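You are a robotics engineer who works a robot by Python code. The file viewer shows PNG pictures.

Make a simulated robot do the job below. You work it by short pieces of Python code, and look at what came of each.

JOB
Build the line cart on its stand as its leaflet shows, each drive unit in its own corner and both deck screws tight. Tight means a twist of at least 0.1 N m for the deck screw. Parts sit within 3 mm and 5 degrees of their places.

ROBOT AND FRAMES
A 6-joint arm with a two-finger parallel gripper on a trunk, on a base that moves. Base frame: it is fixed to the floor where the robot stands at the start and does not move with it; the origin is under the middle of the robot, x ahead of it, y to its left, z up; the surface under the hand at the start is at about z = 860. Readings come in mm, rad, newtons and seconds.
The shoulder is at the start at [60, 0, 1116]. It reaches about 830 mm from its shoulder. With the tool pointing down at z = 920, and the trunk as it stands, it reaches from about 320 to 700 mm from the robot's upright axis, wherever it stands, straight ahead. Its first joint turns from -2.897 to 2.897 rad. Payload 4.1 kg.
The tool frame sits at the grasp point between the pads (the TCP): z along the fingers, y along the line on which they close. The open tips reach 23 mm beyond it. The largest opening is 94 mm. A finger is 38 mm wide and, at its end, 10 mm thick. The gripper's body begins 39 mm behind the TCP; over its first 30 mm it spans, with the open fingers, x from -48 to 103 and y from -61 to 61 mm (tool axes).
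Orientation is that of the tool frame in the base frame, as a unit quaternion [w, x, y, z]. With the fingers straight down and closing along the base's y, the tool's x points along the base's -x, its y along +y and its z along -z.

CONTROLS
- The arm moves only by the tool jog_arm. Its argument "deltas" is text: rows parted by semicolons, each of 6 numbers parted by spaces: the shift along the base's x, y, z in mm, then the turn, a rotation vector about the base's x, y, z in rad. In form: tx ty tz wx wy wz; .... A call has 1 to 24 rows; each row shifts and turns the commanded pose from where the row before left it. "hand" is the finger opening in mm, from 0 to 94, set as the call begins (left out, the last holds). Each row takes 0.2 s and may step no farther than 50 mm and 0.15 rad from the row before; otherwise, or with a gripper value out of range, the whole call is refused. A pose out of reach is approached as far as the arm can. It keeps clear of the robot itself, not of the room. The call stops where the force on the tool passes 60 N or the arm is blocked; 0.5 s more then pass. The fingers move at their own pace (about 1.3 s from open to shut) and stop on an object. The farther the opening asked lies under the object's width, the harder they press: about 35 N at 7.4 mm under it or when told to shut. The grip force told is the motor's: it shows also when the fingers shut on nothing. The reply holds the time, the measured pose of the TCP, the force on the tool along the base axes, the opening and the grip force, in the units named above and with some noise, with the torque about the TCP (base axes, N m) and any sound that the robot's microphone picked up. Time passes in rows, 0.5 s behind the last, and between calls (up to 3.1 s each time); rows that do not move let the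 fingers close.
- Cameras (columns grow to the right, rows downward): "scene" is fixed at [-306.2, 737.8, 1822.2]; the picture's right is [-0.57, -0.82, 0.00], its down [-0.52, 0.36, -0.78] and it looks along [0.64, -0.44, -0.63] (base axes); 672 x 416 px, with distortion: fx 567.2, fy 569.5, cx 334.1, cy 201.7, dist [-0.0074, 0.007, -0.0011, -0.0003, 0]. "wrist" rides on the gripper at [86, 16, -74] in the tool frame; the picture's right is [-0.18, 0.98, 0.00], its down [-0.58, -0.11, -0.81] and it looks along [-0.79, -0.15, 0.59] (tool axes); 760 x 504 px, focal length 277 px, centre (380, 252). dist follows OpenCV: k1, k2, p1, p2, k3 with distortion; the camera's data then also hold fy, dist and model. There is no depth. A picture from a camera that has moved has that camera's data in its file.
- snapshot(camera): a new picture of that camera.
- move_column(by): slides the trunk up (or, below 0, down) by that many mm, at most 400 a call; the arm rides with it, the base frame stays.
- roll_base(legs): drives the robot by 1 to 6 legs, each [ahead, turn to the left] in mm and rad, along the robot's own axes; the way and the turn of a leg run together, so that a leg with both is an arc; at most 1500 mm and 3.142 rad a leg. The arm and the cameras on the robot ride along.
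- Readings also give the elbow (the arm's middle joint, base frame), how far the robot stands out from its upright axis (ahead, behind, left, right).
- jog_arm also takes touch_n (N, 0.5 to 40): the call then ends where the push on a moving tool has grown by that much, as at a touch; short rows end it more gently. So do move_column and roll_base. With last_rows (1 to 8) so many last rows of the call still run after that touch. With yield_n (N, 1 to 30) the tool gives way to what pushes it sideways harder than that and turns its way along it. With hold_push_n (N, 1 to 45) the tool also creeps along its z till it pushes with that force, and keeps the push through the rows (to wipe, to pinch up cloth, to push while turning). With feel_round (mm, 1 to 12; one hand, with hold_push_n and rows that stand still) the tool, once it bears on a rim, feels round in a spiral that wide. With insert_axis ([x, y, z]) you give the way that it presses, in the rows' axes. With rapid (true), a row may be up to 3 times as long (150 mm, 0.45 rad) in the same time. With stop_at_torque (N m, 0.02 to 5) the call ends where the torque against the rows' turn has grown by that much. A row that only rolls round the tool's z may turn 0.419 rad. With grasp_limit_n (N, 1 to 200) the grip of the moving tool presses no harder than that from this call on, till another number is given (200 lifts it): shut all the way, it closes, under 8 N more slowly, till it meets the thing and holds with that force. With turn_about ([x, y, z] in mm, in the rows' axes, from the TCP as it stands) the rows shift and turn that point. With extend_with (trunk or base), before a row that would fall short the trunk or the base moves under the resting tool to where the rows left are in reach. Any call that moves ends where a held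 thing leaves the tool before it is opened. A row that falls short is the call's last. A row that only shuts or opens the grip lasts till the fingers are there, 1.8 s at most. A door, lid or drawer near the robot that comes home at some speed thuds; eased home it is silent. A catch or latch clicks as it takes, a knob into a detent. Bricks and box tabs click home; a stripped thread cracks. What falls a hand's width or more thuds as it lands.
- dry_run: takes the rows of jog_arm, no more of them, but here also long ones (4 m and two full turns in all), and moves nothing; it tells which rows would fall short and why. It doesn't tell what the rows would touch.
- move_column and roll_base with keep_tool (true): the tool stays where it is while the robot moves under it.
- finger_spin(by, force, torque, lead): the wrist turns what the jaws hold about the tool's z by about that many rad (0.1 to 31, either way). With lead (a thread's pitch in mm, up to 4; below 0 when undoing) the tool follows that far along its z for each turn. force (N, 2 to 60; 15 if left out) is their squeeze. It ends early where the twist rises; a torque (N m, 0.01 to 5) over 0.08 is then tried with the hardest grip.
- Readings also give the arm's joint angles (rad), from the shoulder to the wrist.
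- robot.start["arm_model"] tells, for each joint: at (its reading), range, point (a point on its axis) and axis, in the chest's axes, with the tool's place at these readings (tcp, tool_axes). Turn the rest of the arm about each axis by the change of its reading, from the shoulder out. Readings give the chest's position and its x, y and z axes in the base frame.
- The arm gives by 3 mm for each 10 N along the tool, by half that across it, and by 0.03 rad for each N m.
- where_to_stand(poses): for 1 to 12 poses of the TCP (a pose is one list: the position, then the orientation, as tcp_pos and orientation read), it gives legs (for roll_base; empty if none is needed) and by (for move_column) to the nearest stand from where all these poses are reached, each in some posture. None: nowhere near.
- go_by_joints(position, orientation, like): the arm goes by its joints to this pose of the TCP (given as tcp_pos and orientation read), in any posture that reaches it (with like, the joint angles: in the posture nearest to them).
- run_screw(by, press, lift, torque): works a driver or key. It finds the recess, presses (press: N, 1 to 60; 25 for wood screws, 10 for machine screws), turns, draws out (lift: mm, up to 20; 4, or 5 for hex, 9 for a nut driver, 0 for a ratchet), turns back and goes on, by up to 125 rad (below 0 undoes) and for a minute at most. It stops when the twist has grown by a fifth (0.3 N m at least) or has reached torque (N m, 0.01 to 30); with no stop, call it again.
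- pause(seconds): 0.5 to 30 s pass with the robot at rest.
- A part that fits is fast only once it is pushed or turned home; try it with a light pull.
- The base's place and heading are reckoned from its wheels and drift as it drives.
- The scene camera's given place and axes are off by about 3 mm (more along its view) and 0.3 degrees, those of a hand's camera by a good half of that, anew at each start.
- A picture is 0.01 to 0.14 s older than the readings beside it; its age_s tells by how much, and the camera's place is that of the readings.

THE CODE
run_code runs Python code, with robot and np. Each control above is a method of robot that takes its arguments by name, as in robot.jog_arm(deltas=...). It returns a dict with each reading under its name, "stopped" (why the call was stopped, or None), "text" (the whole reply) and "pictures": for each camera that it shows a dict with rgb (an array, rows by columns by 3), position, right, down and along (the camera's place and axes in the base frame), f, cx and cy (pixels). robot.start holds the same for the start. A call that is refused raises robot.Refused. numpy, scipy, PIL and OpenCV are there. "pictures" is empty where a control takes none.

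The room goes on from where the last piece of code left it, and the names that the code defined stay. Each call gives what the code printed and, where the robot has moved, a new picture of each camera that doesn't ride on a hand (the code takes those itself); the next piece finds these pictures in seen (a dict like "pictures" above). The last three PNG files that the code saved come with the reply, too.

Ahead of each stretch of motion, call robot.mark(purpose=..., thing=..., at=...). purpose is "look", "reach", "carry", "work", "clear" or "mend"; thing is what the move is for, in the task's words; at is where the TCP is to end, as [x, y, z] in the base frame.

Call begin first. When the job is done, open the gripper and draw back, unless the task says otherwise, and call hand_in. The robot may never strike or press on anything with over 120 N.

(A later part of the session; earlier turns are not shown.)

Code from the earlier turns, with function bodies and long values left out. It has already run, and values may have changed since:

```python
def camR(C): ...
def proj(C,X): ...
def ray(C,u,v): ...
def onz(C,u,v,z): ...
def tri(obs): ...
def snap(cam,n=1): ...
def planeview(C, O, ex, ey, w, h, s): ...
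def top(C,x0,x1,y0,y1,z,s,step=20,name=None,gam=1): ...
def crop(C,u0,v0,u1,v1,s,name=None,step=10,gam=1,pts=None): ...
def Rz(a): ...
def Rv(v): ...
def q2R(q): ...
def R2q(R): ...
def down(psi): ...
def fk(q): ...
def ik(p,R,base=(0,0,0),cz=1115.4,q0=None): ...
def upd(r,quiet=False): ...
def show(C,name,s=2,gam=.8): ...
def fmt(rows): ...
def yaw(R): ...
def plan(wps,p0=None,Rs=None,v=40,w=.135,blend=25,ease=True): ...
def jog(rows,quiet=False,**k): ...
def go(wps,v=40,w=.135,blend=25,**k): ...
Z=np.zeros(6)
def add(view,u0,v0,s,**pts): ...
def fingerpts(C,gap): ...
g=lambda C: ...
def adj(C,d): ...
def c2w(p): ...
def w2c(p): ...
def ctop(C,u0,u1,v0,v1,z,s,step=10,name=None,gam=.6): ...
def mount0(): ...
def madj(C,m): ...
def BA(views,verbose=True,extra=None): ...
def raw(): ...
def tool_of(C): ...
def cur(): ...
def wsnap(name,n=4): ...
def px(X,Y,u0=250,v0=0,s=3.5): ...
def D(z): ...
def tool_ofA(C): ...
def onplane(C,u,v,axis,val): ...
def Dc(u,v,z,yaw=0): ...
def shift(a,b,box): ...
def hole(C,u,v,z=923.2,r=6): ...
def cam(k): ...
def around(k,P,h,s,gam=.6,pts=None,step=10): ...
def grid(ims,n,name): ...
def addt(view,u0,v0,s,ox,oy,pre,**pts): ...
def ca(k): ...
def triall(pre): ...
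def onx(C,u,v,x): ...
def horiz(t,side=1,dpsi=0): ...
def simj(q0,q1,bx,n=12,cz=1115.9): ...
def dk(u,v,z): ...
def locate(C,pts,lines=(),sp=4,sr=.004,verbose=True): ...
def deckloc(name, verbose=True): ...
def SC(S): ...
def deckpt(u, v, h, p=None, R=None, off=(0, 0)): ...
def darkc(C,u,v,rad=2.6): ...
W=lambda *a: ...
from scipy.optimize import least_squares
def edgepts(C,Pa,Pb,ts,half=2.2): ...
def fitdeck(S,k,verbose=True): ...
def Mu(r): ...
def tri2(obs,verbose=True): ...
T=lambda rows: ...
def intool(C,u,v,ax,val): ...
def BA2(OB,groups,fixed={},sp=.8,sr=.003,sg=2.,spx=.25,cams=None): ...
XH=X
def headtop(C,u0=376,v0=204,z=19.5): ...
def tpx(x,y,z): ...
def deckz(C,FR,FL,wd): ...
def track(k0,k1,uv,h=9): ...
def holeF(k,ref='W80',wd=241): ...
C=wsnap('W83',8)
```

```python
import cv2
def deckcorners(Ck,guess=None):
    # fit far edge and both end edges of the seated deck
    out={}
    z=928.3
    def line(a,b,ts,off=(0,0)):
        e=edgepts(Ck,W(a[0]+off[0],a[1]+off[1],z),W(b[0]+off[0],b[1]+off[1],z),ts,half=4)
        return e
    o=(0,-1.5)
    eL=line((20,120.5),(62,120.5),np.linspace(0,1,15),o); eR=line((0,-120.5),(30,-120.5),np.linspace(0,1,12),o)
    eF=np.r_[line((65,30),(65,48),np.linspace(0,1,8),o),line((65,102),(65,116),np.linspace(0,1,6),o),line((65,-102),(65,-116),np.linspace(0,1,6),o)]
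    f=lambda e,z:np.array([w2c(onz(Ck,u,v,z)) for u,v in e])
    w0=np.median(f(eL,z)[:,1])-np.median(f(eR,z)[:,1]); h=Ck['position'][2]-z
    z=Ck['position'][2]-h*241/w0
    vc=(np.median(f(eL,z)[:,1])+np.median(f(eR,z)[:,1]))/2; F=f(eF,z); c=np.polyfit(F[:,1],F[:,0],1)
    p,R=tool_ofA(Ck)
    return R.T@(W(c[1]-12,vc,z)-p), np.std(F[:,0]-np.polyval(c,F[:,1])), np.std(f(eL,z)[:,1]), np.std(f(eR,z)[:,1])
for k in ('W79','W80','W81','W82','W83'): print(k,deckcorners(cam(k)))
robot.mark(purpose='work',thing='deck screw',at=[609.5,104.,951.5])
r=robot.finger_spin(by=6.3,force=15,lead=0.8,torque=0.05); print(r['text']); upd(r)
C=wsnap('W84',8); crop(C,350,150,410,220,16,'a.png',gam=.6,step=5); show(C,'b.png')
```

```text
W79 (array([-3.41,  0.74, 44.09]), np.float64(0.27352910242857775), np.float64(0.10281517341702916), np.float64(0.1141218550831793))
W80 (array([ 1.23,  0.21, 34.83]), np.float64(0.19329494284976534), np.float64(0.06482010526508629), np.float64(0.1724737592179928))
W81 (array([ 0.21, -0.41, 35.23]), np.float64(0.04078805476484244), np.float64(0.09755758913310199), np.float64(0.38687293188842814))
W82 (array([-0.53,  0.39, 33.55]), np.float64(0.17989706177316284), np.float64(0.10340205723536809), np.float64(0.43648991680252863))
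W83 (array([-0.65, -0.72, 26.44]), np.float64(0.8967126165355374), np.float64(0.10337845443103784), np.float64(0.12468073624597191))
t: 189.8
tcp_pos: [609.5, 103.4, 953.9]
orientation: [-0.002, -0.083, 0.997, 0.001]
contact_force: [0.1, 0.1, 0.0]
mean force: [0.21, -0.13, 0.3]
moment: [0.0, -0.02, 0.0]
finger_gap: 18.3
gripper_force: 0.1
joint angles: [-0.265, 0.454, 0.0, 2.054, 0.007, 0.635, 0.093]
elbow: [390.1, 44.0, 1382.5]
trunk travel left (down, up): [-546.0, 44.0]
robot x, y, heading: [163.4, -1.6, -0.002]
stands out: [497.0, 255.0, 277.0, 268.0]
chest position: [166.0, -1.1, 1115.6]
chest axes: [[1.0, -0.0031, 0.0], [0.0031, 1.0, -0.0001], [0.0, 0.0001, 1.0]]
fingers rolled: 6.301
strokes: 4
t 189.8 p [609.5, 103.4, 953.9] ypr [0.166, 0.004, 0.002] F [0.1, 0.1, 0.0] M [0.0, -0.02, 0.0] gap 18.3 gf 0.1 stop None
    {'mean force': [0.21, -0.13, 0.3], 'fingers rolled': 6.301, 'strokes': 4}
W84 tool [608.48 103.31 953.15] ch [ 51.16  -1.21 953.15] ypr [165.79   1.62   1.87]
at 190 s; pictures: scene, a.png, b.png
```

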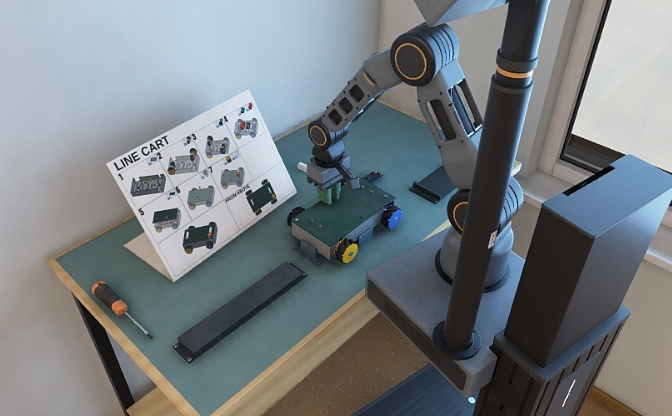

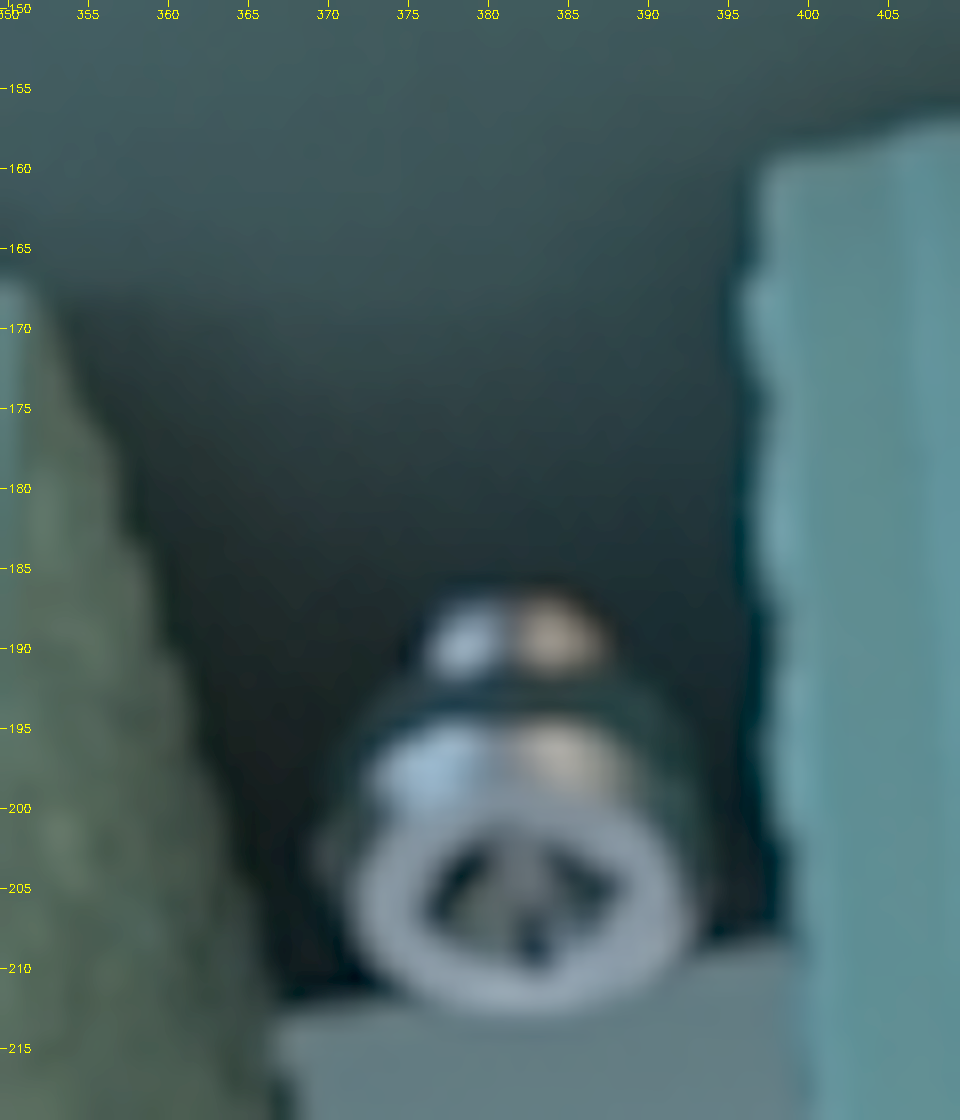

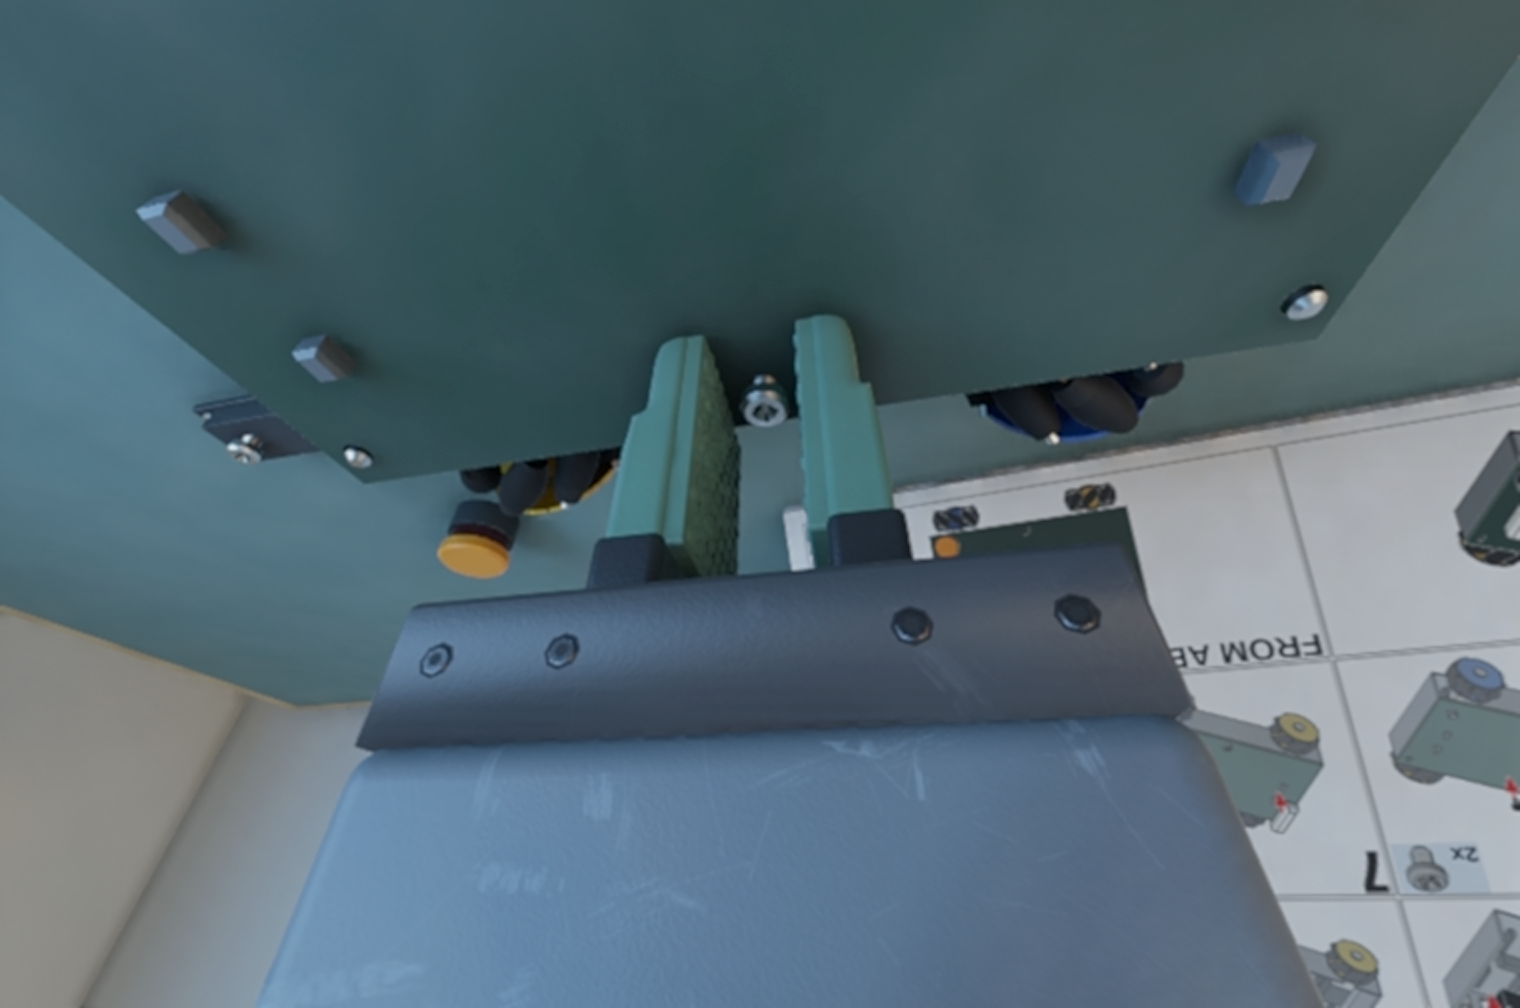

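```python
def headh(k,uv):
    Ck=cam(k); H=deckcorners(Ck)[0]
    T_=intool(Ck,*uv,0,H[0]); print(k,'hole',H,'head top',T_,'height',H[2]-T_[2])
headh('W83',(382.2,204.3)); headh('W84',(382.2,205.9))
print(deckcorners(C))
```

```text
W83 hole [-0.65 -0.72 26.44] head top [-0.65 -0.1  17.93] height 8.502463129563832
W84 hole [-0.2  -0.75 25.13] head top [-0.2  -0.03 16.44] height 8.699558268233105
(array([-0.2 , -0.75, 25.13]), np.float64(0.1090309145719268), np.float64(0.07855573524801185), np.float64(0.2038596117166278))
at 190 s; pictures: none, as the robot has not moved
```

```python
YZ=lambda a:np.array([0,0,0,0,0,a],float)
r=jog([Z],hand=0,grasp_limit_n=25)
r=jog([Z,Z]+[YZ(.4)]*6+[Z]+[YZ(-.4)]*12,hold_push_n=6)
print(r['text'])
r=jog([D(1.5),D(1.5),Z,Z,Z])
```

```text
t 191.1 p [609.6, 103.4, 953.8] ypr [0.166, 0.004, 0.002] F [-0.5, -0.3, 0.0] M [-0.02, 0.02, 0.0] gap 10.0 gf 20.9 stop None
    {'mean force': [0.24, 0.01, 0.07], "joints allow a turn about the tool's z of": [2.793, -2.967]}
t 196.4 p [609.7, 103.7, 951.4] ypr [-2.229, 0.008, 0.011] F [-0.9, -0.4, 5.0] M [0.02, 0.01, 0.01] gap 10.0 gf 21.5 stop None
    {"joints allow a turn about the tool's z of": [0.524, -5.411]}
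t: 196.4
tcp_pos: [609.7, 103.7, 951.4]
orientation: [0.003, 0.898, 0.441, 0.006]
contact_force: [-0.9, -0.4, 5.0]
moment: [0.02, 0.01, 0.01]
finger_gap: 10.0
gripper_force: 21.5
joint angles: [-0.269, 0.45, 0.0, 2.065, -0.007, 0.614, 2.501]
elbow: [388.1, 43.6, 1377.0]
joints allow a turn about the tool's z of: [0.524, -5.411]
trunk travel left (down, up): [-546.0, 44.0]
robot x, y, heading: [163.5, -1.6, -0.002]
stands out: [536.0, 255.0, 276.0, 268.0]
chest position: [165.7, -1.2, 1115.6]
chest axes: [[1.0, -0.003, 0.0003], [0.003, 1.0, 0.0], [-0.0003, 0.0, 1.0]]
t 198.7 p [609.8, 103.8, 951.5] ypr [-2.23, 0.003, 0.008] F [-1.0, -0.3, -3.2] M [0.0, -0.01, 0.01] gap 10.0 gf 21.8 stop None
    {'mean force': [-0.09, -0.27, -0.27], "joints allow a turn about the tool's z of": [0.524, -5.411]}
at 199 s; pictures: scene
```

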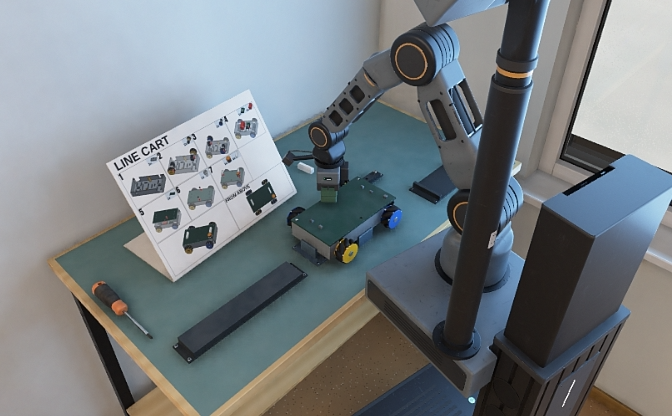

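```python
C=wsnap('W85',8); crop(C,350,150,410,220,16,'a.png',gam=.6,step=5); show(C,'b.png')
```

```text
W85 tool [608.01 104.14 953.14] ch [ 50.86  -0.31 953.14] ypr [-2227.04     1.48     8.21]
at 199 s; pictures: a.png, b.png
```

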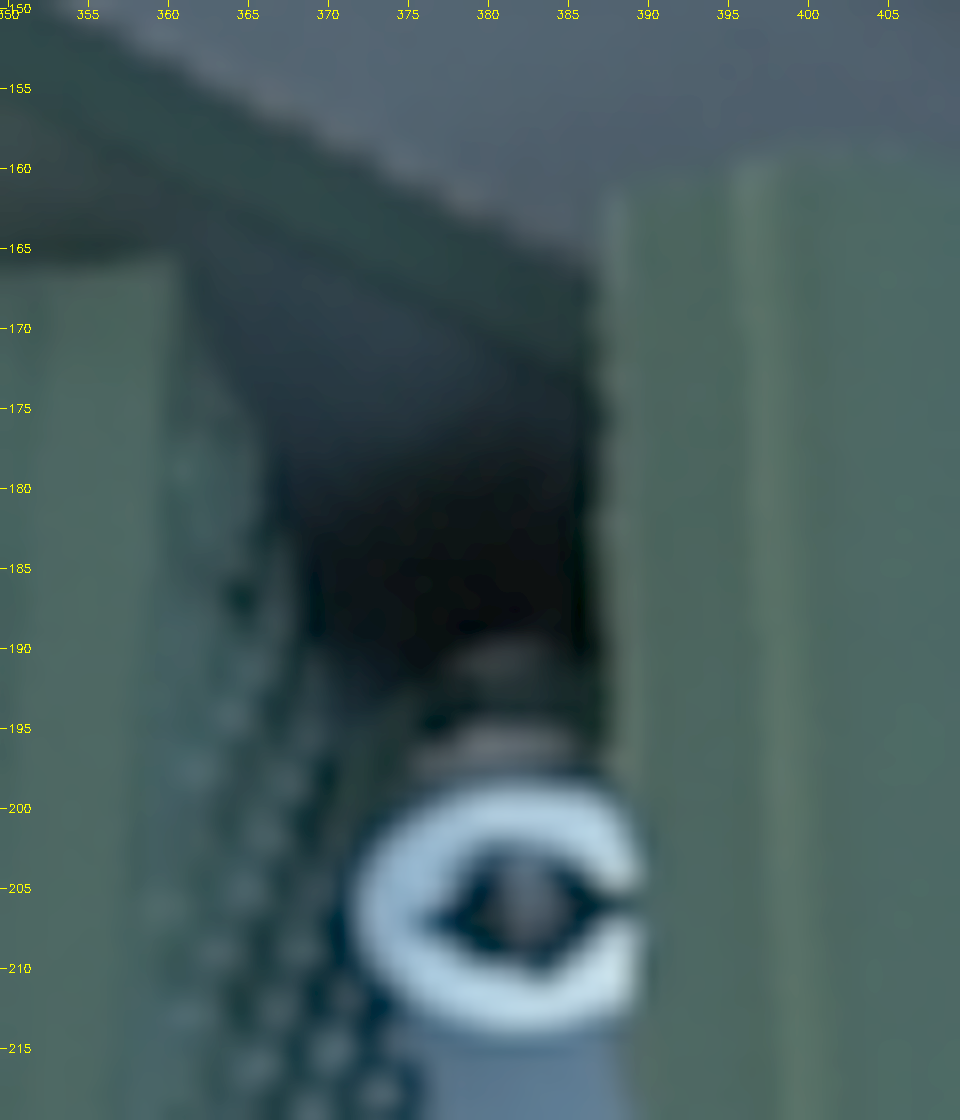

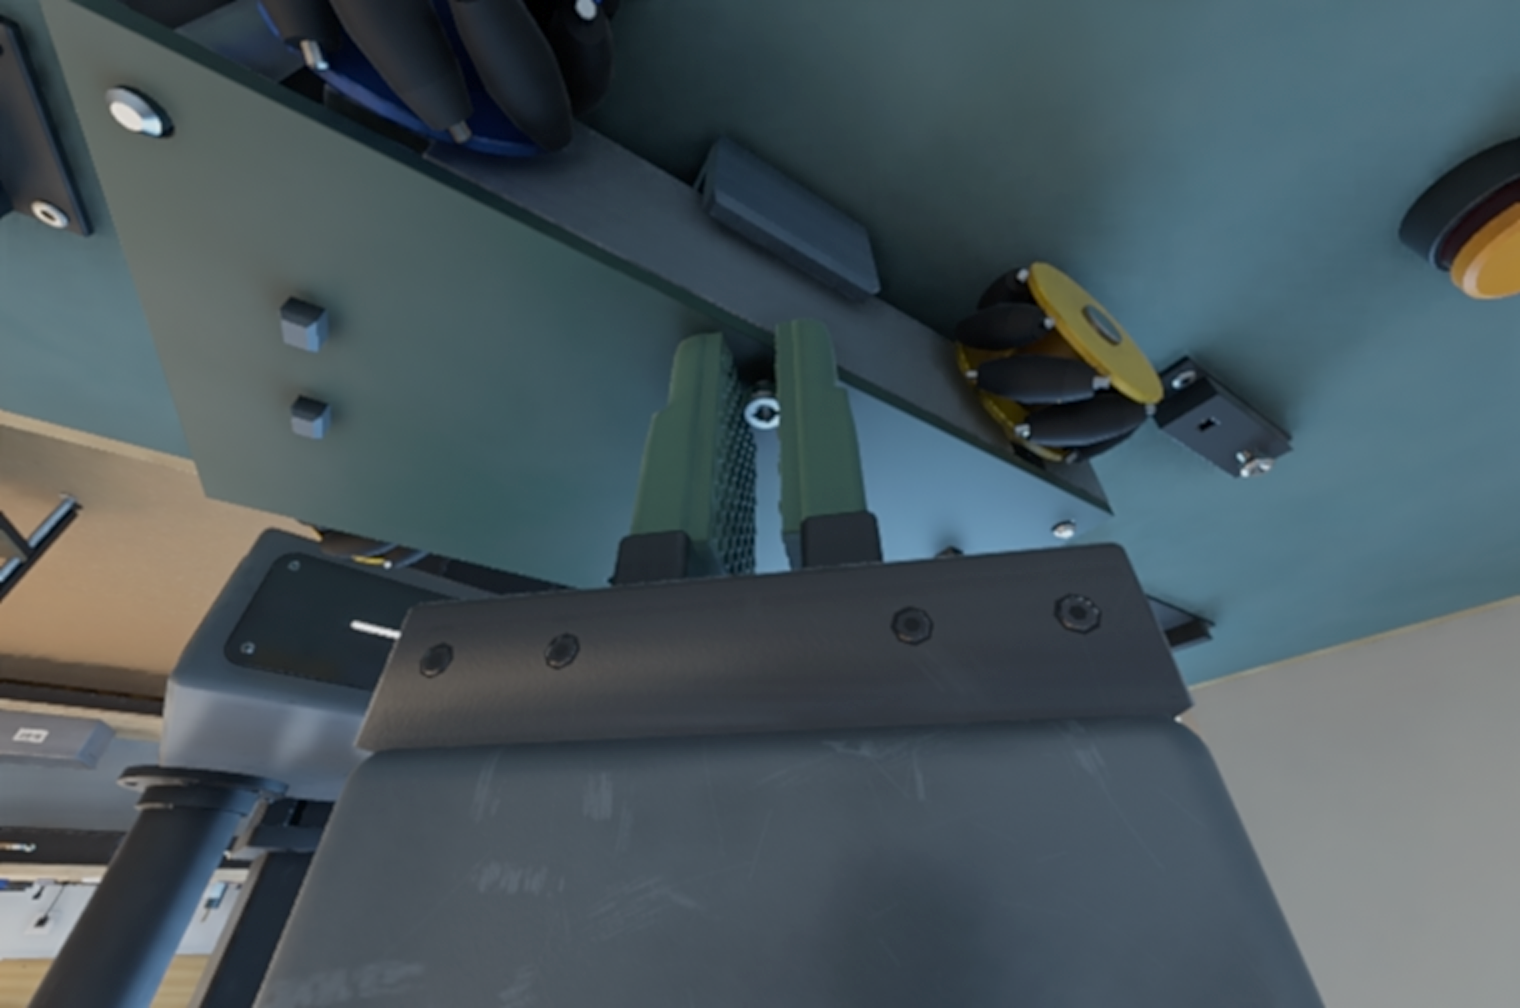

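```python
def deckloc(Ck,segs,wd=241,verbose=True):
    # segs: (a,b,n) along the seated deck's top edges; returns camera corrected into the deck's frame
    K=Ck
    for half in (5,2.5):
        L=[]
        for a,b,n in segs:
            Pa,Pb=W(*a,928.3),W(*b,928.3)
            for e in edgepts(K,Pa,Pb,np.linspace(0,1,n),half=half): L.append((Pa,Pb,tuple(e)))
        def f(d):
            K_=adj(Ck,d); res=[d[:3]/3,d[3:]/.003]
            for Pa,Pb,e in L:
                a_,b_=proj(K_,Pa)[0],proj(K_,Pb)[0]; t=(b_-a_)/np.linalg.norm(b_-a_)
                res.append([((e[0]-a_[0])*t[1]-(e[1]-a_[1])*t[0])/.3])
            return np.concatenate(res)
        s_=least_squares(f,np.zeros(6),loss='cauchy',x_scale=[1,1,1,.003,.003,.003]); K=adj(Ck,s_.x)
    if verbose: print('d',s_.x*[1,1,1,1e3,1e3,1e3],'medres',np.median(abs(s_.fun[6:]))*.3,'tool',w2c(tool_ofA(K)[0]))
    return K
h=120.5
K=deckloc(C,[((-60,h),(50,h),14),((-65,115),(-65,20),10),((65,115),(65,25),10),((65,-30),(65,-116),10),((62,-h),(48,-h),5)])
K4=deckloc(cam('W84'),[((20,h),(62,h),10),((0,-h),(30,-h),10),((65,30),(65,48),5),((65,102),(65,116),5),((65,-102),(65,-116),5)])
r=robot.pause(seconds=0.6); upd(r)
```

```text
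code93:15: RuntimeWarning: invalid value encountered in divide
  f=(pr-pr[:4].mean(0))@dc/(dc@dc)
Traceback (most recent call last):
  File "code128", line 19, in <module>
    K=deckloc(C,[((-60,h),(50,h),14),((-65,115),(-65,20),10),((65,115),(65,25),10),((65,-30),(65,-116),10),((62,-h),(48,-h),5)])
  File "code128", line 15, in deckloc
    s_=least_squares(f,np.zeros(6),loss='cauchy',x_scale=[1,1,1,.003,.003,.003]); K=adj(Ck,s_.x)
ValueError: Residuals are not finite in the initial point.
at 199 s; pictures: none, as the robot has not moved
```

```python
segs=[((-60,h),(50,h),14),((-65,115),(-65,40),10),((65,100),(65,25),10),((65,-40),(65,-116),10),((62,-h),(48,-h),5)]
for a,b,n in segs: print(proj(C,W(*a,928.3)),proj(C,W(*b,928.3)))
K=deckloc(C,segs)
K4=deckloc(cam('W84'),[((20,h),(62,h),10),((0,-h),(30,-h),10),((65,30),(65,48),5),((65,102),(65,116),5),((65,-102),(65,-116),5)])
r=robot.pause(seconds=0.6); upd(r)
```

```text
[[ 99.32 239.07]] [[29.53 36.04]]
[[112.83 246.65]] [[247.38 279.43]]
[[109.12  25.57]] [[346.05 144.91]]
[[465.06 204.86]] [[556.24 250.79]]
[[555.97 255.43]] [[535.8  266.11]]
d [ -1.81   1.23  -0.13   1.92 -13.55  -0.79] medres 0.3578748726280381 tool [ 50.25   1.35 952.27]
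d [1.47 2.14 0.13 0.42 0.97 1.17] medres 0.07294828506064366 tool [ 52.93   0.65 953.43]
t 199.3 p [609.8, 103.8, 951.5] ypr [-2.23, 0.001, 0.007] F [-0.5, -0.5, -3.1] M [0.0, 0.01, 0.0] gap 10.0 gf 21.5 stop None
    {'mean force': [-0.34, -0.37, -2.58]}
at 199 s; pictures: scene
```

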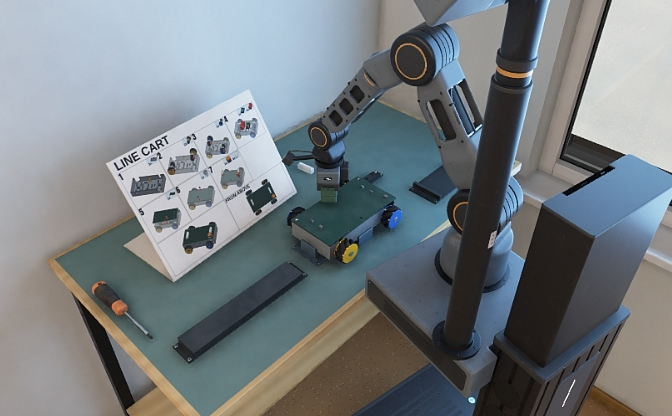

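```python
r=jog([Z,Z]+[YZ(.4)]*6,hand=18,grasp_limit_n=200)
C=wsnap('W86',8); crop(C,350,150,410,220,16,'a.png',gam=.6,step=5)
print(deckcorners(C))
```

```text
t 202.4 p [609.6, 102.7, 953.8] ypr [0.17, 0.004, 0.004] F [1.5, 0.5, 0.0] M [-0.04, 0.02, -0.02] gap 17.9 gf 0.0 stop None
    {"joints allow a turn about the tool's z of": [2.793, -2.967]}
W86 tool [609.53 105.08 952.36] ch [ 52.53   0.32 952.36] ypr [170.36   4.41   4.61]
(array([ 0.56, -1.33, 24.91]), np.float64(0.5850972643726051), np.float64(0.11870516331097093), np.float64(1.166764283866027))
at 202 s; pictures: scene, a.png
```

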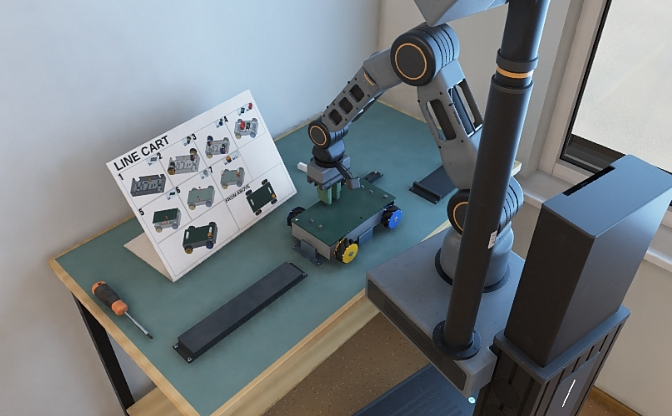

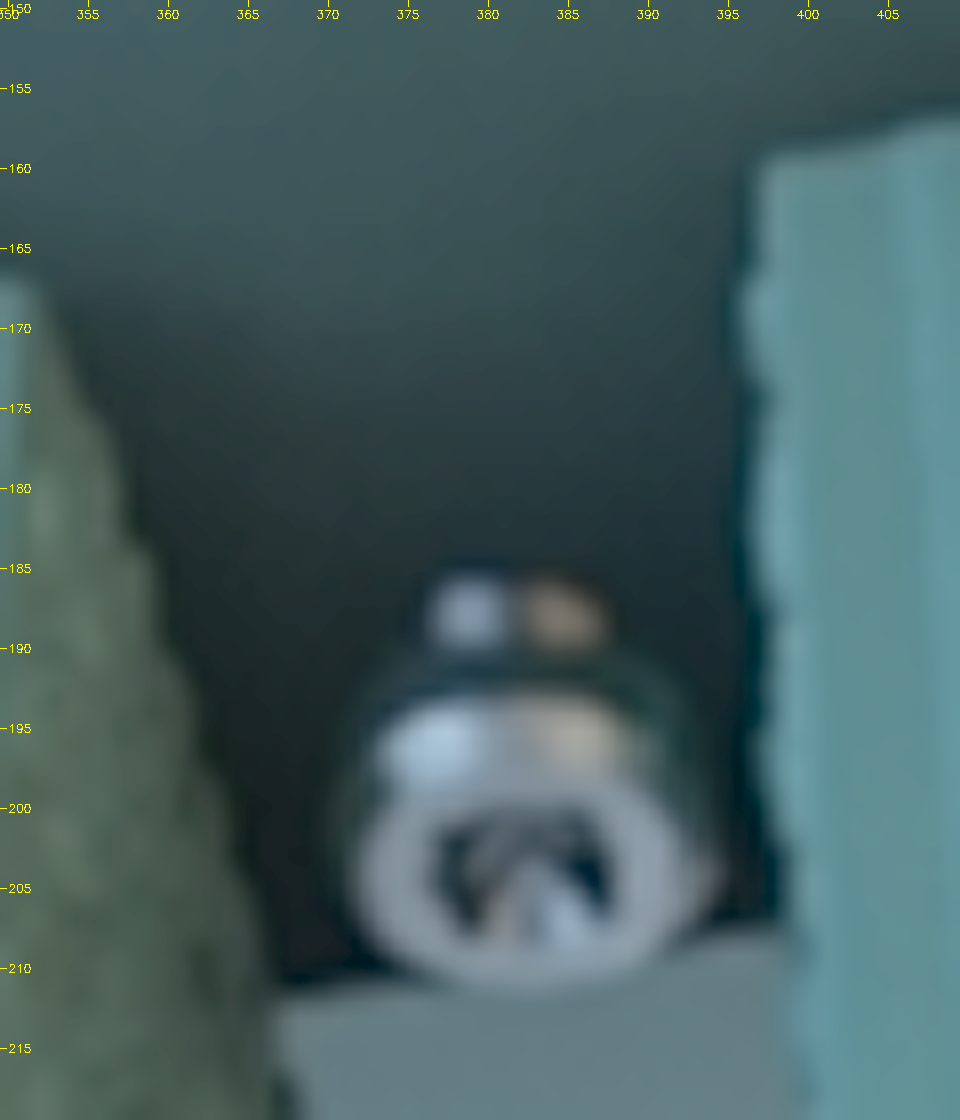

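```python
r=robot.finger_spin(by=12.6,force=15,lead=0.45,torque=0.18); upd(r)
C=wsnap('W87',8); crop(C,350,150,410,220,16,'a.png',gam=.6,step=5)
segsF=[((20,h),(62,h),10),((0,-h),(30,-h),10),((65,30),(65,48),5),((65,102),(65,116),5),((65,-102),(65,-116),5)]
K6=deckloc(cam('W86'),segsF); K7=deckloc(C,segsF)
```

```text
t 249.3 p [608.8, 102.9, 951.6] ypr [0.13, -0.006, -0.0] F [-0.4, 0.3, 0.2] M [-0.01, 0.04, -0.02] gap 17.9 gf 0.0 stop None
    {'mean force': [-0.08, -0.23, 0.36], 'fingers rolled': 12.601, 'strokes': 10}
W87 tool [609.53 102.83 952.15] ch [ 52.1   -1.89 952.15] ypr [130.58  -5.92  -1.26]
d [ 0.36  0.05  1.48 -0.64 -0.43  3.06] medres 0.06397685778414974 tool [ 52.95   0.41 954.11]
Traceback (most recent call last):
  File "code131", line 4, in <module>
    K6=deckloc(cam('W86'),segsF); K7=deckloc(C,segsF)
                                     ~~~~~~~^^^^^^^^^
  File "code128", line 15, in deckloc
    s_=least_squares(f,np.zeros(6),loss='cauchy',x_scale=[1,1,1,.003,.003,.003]); K=adj(Ck,s_.x)
ValueError: Residuals are not finite in the initial point.
at 249 s; pictures: scene, a.png
```

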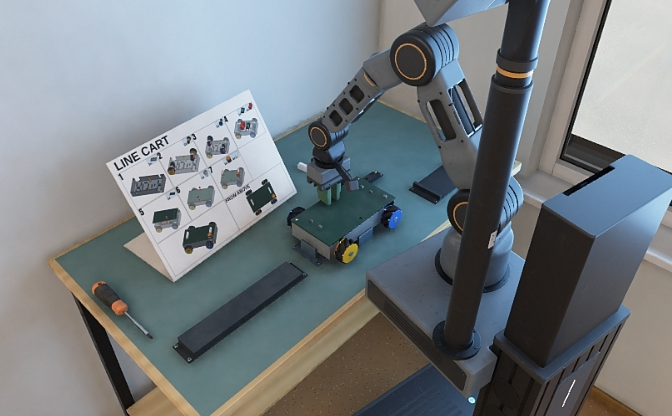

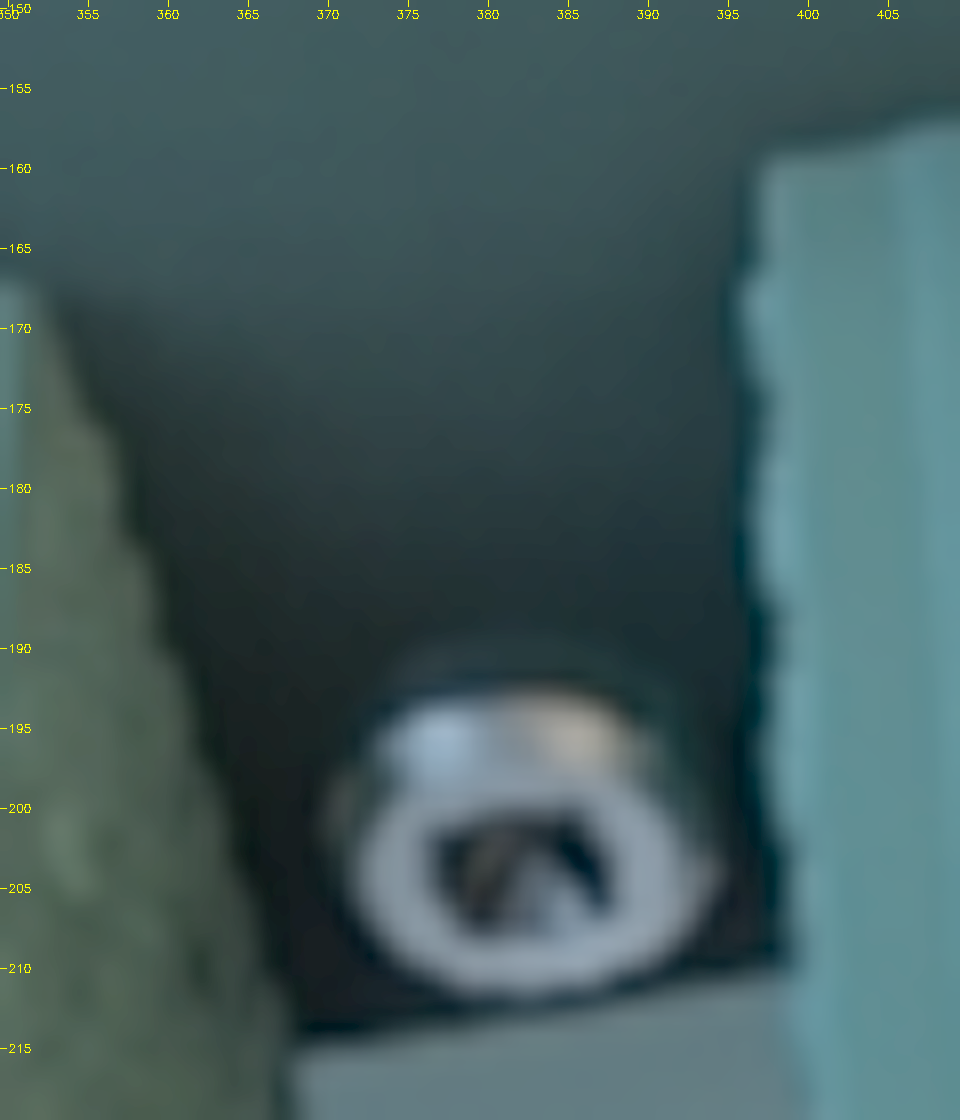

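```python
_ep=edgepts
def edgepts(C,Pa,Pb,ts,half=2.2):
    out=[]
    for t in ts:
        try:
            with np.errstate(all='ignore'): e=_ep(C,Pa,Pb,[t],half)[0]
            if np.all(np.isfinite(e)): out.append(e)
        except Exception: pass
    return np.array(out)
K7=deckloc(C,segsF)
r=robot.finger_spin(by=20,force=15,lead=0.02,torque=0.18); print(r['text']); upd(r)
C=wsnap('W88',8); crop(C,350,150,410,220,16,'a.png',gam=.6,step=5)
K8=deckloc(C,segsF)
```

```text
d [-0.02  1.57 -0.16  0.1   0.63  2.11] medres 0.07184634751429453 tool [ 52.35  -0.24 952.18]
t: 296.2
tcp_pos: [609.6, 103.9, 953.7]
orientation: [0.003, 0.364, 0.931, -0.004]
contact_force: [-0.2, -0.2, -0.2]
mean force: [-0.12, -0.21, 0.11]
moment: [0.01, -0.01, -0.02]
finger_gap: 17.9
gripper_force: 0.1
joint angles: [-0.272, 0.454, 0.0, 2.056, -0.017, 0.634, 1.031]
elbow: [387.2, 48.3, 1381.0]
trunk travel left (down, up): [-546.0, 44.0]
robot x, y, heading: [163.5, -1.6, -0.002]
stands out: [496.0, 255.0, 277.0, 268.0]
chest position: [166.1, -1.1, 1115.6]
chest axes: [[1.0, -0.0031, 0.0], [0.0031, 1.0, -0.0001], [0.0, 0.0001, 1.0]]
fingers rolled: 10.088
strokes: 9
stopped: it turns too hard, or the strokes slip, at about 0.17 N m
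t 296.2 p [609.6, 103.9, 953.7] ypr [-0.745, -0.009, -0.005] F [-0.2, -0.2, -0.2] M [0.01, -0.01, -0.02] gap 17.9 gf 0.1 stop it turns too hard, or the strokes slip, at about 0.17 N m
    {'mean force': [-0.12, -0.21, 0.11], 'fingers rolled': 10.088, 'strokes': 9}
W88 tool [609.29 103.16 952.98] ch [ 51.93  -1.52 952.98] ypr [-748.06   -8.66   -5.96]
d [ 0.1   0.57 -1.09 -0.23 -0.28  8.71] medres 0.045188962082902684 tool [ 52.76  -0.7  952.16]
at 296 s; pictures: scene, a.png
```

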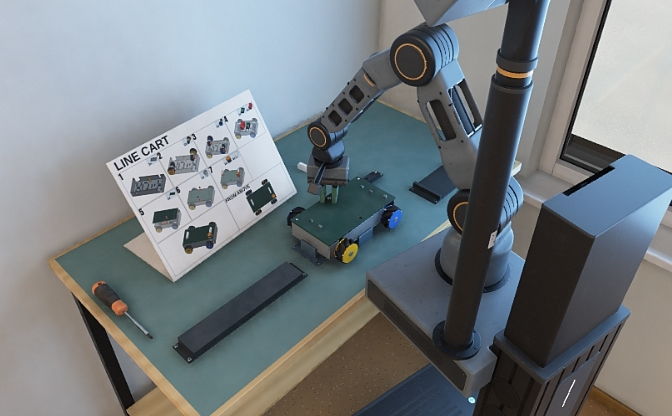

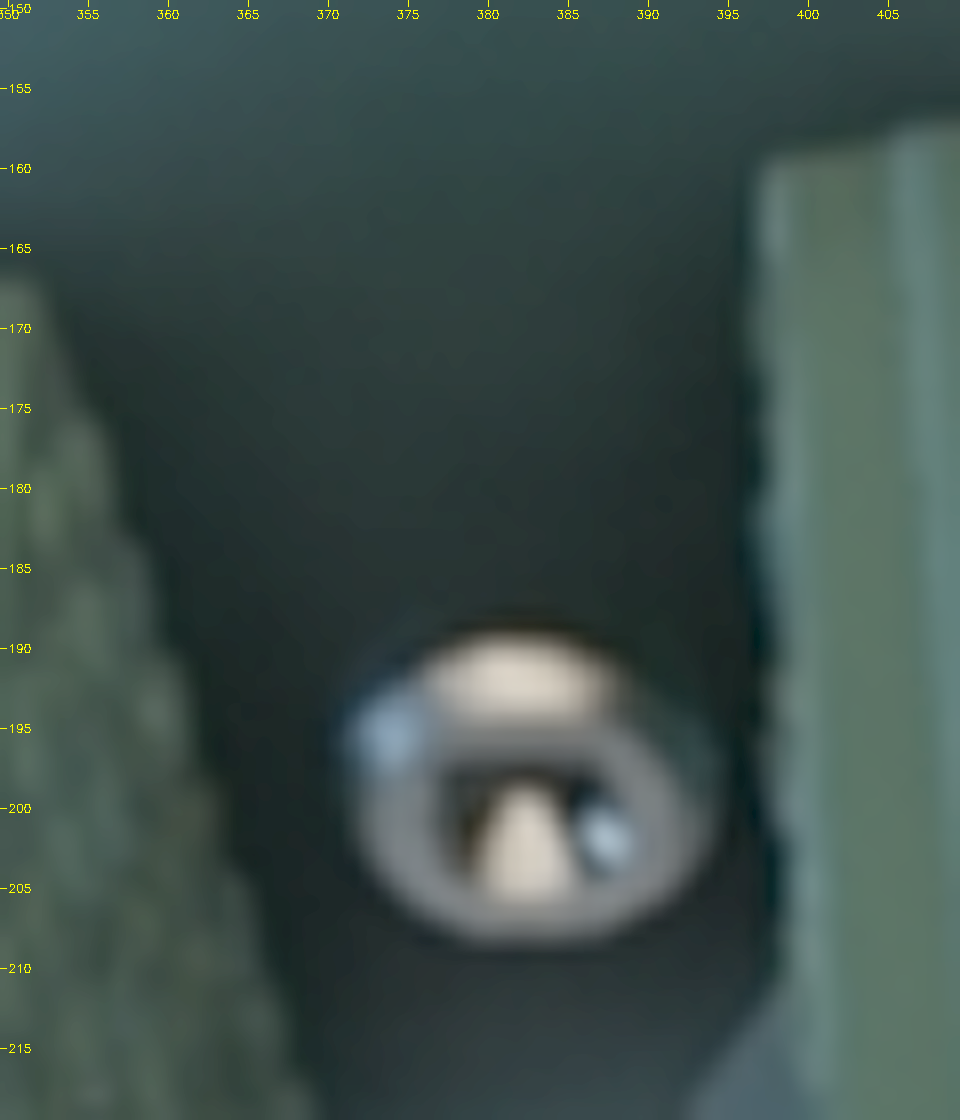

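```python
robot.mark(purpose='reach',thing='deck screw',at=[float(x) for x in c2w([84,-218,901])])
r=go([(c2w([53,-2,985]),down(-.65)),(c2w([84,-212,985]),down(.19)),(c2w([84,-218,915]),down(.19))],v=45,hand=24)
C=wsnap('W89',8); crop(C,320,120,520,240,7,'a.png',gam=.6); show(C,'b.png')
print({n:proj(C,XH[n])[0].round(1) for n in XH}, proj(C,W(53,0,930)))
```

```text
t 298.7 p [683.6, -105.5, 914.3] ypr [0.194, 0.002, -0.004] F [0.0, 0.4, -1.2] M [0.0, 0.01, 0.0] gap 23.7 gf 0.0 stop None
    {"joints allow a turn about the tool's z of": [3.316, -2.618]}
W89 tool [ 682.48 -105.46  912.56] ch [  83.96 -220.27  912.56] ypr [194.75   2.79  -3.91]
{'b1': array([495.4, 134.7]), 'b2': array([491.9, 156.4]), 'b3': array([348. , 157.7]), 'b4': array([353.9, 176.4]), 'cFL': array([480.7, 177. ]), 'cFR': array([366.3, 192.7]), 'cNL': array([488.3, 137.9]), 'cNR': array([358. , 158.3]), 'pFL': array([500.6, 160.8]), 'pFR': array([347.4, 183.3]), 'pNL': array([509. , 118.8]), 'pNR': array([335.2, 147.4]), 'pin': array([822.6, 154.4]), 's1': array([459.4, 171.5]), 's2': array([387.2, 181.6])} [[1599.11   52.41]]
at 299 s; pictures: scene, a.png, b.png
```

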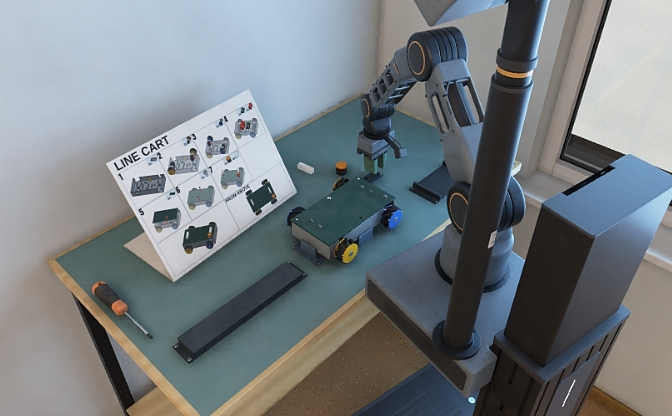

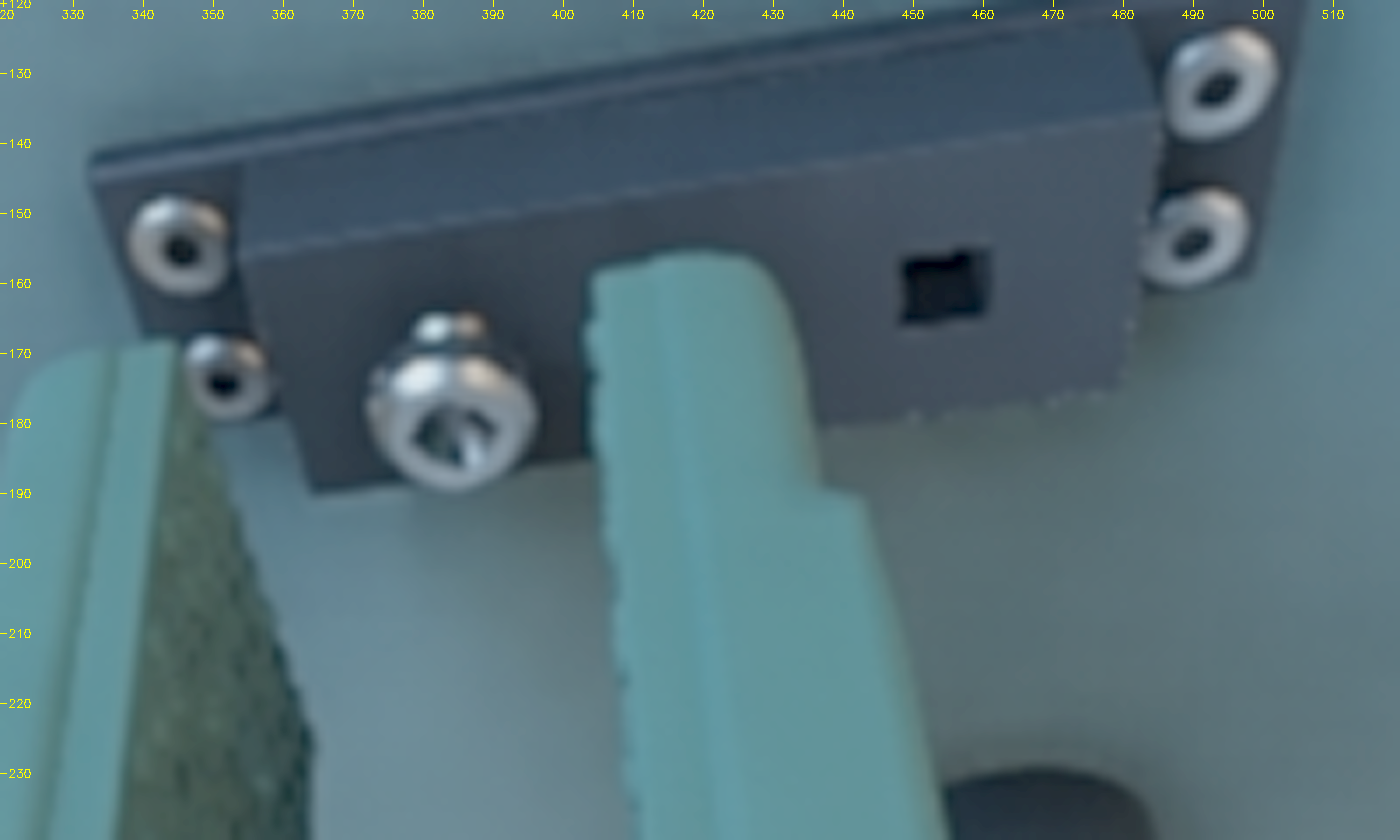

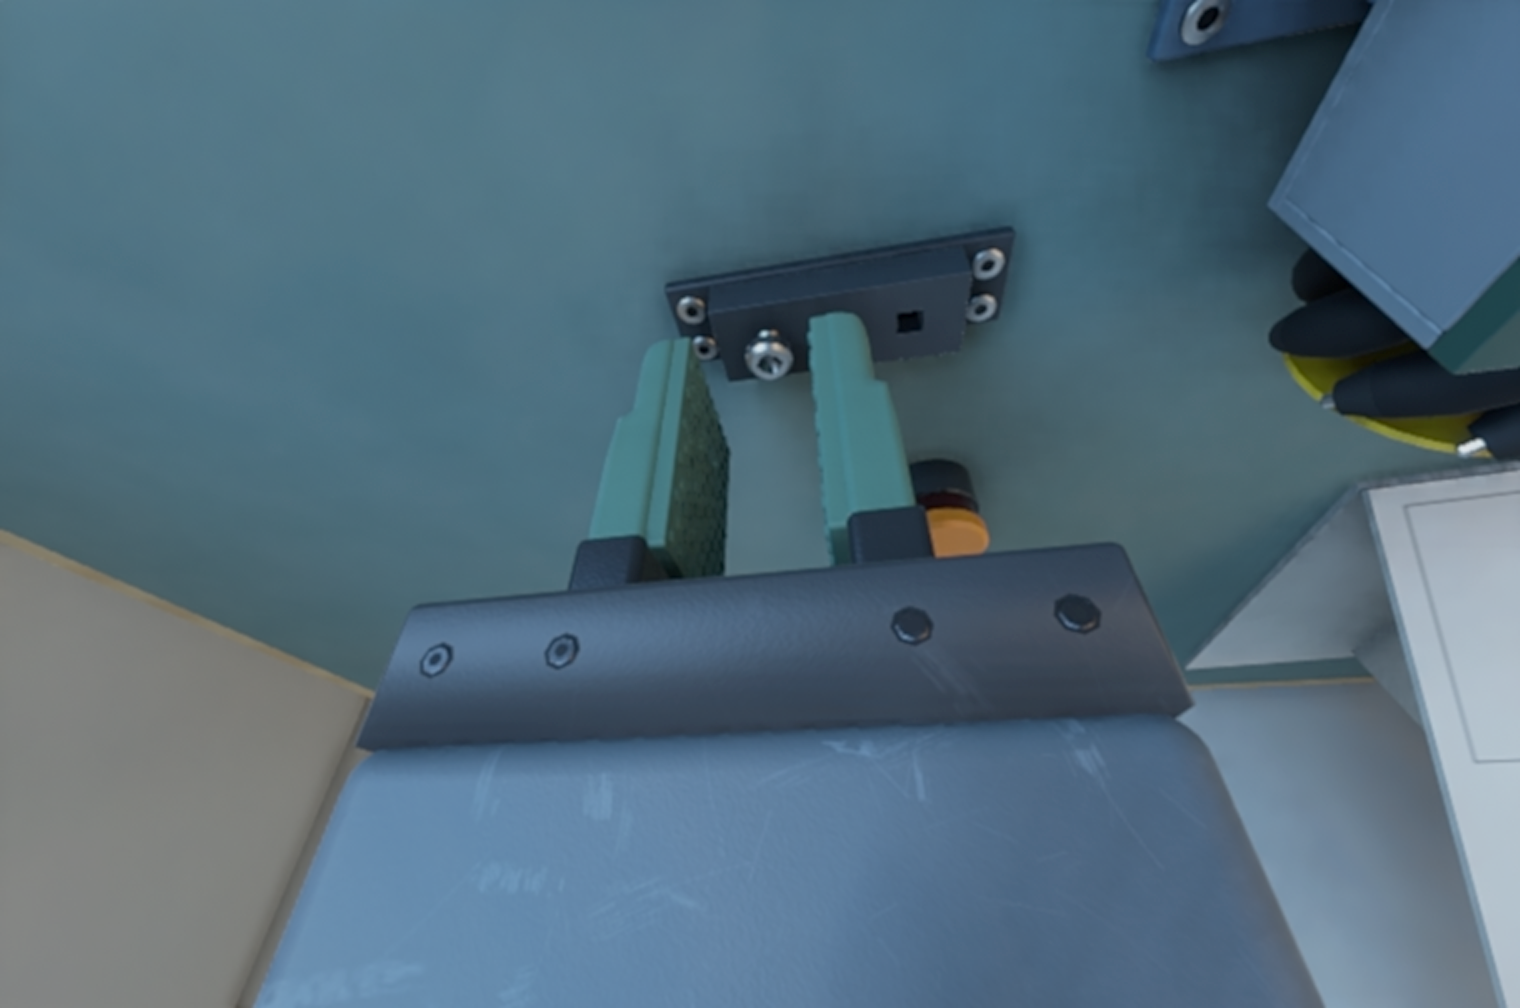

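```python
K=locate(C,[(XH['b1'],(493.5,132.4)),(XH['b2'],(490.1,154.4)),(XH['b3'],(345.4,155.3)),(XH['b4'],(351.6,174.3)),(XH['cFR'],(364,190.4)),(XH['cNL'],(485.5,135.6)),(XH['pNR'],(332.3,145.3)),(XH['cFL'],(479.3,175.3)),(XH['pFL'],(498.4,159))],sp=1.5,sr=.003)
p,R=tool_ofA(K); print(w2c(p), R.T@(onz(K,384.4,181.8,881.5)-p), w2c(onz(K,384.4,181.8,881.5)))
```

```text
shift [1.12 1.01 0.29] [-0.55 -0.68  1.11] res [-0.21  0.07 -0.2   0.01  0.03  0.26 -0.1   0.11 -0.06  0.37  0.55 -0.15
  0.3  -0.22 -0.65 -0.21  0.35 -0.1 ]
[  85.13 -219.31  913.13] [ 0.79  1.29 31.63] [  84.27 -218.17  881.5 ]
at 299 s; pictures: none, as the robot has not moved
```

```python
r=jog([Dc(-.4,.4,-6),Dc(-.3,.4,-4),Dc(-.1,.2,-2.6)])
C=wsnap('W90',8); crop(C,330,150,440,230,12,'a.png',gam=.6,step=5)
d=shift('W74','W90',(364,185,390,213)); print(d+[376.3,204.3], intool(C,*(d+[376.3,204.3]),2,19.0))
```

```text
t 299.6 p [682.8, -103.7, 901.9] ypr [0.194, 0.002, -0.004] F [0.0, 0.0, -0.5] M [0.0, -0.02, 0.04] gap 23.7 gf 0.0 stop None
    {"joints allow a turn about the tool's z of": [3.316, -2.618]}
W90 tool [ 682.   -103.35  901.4 ] ch [  83.9  -218.11  901.4 ] ypr [193.83   1.59  -5.61]
[380.82 199.8 ] [ 1.22 -0.4  19.  ]
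at 300 s; pictures: scene, a.png
```

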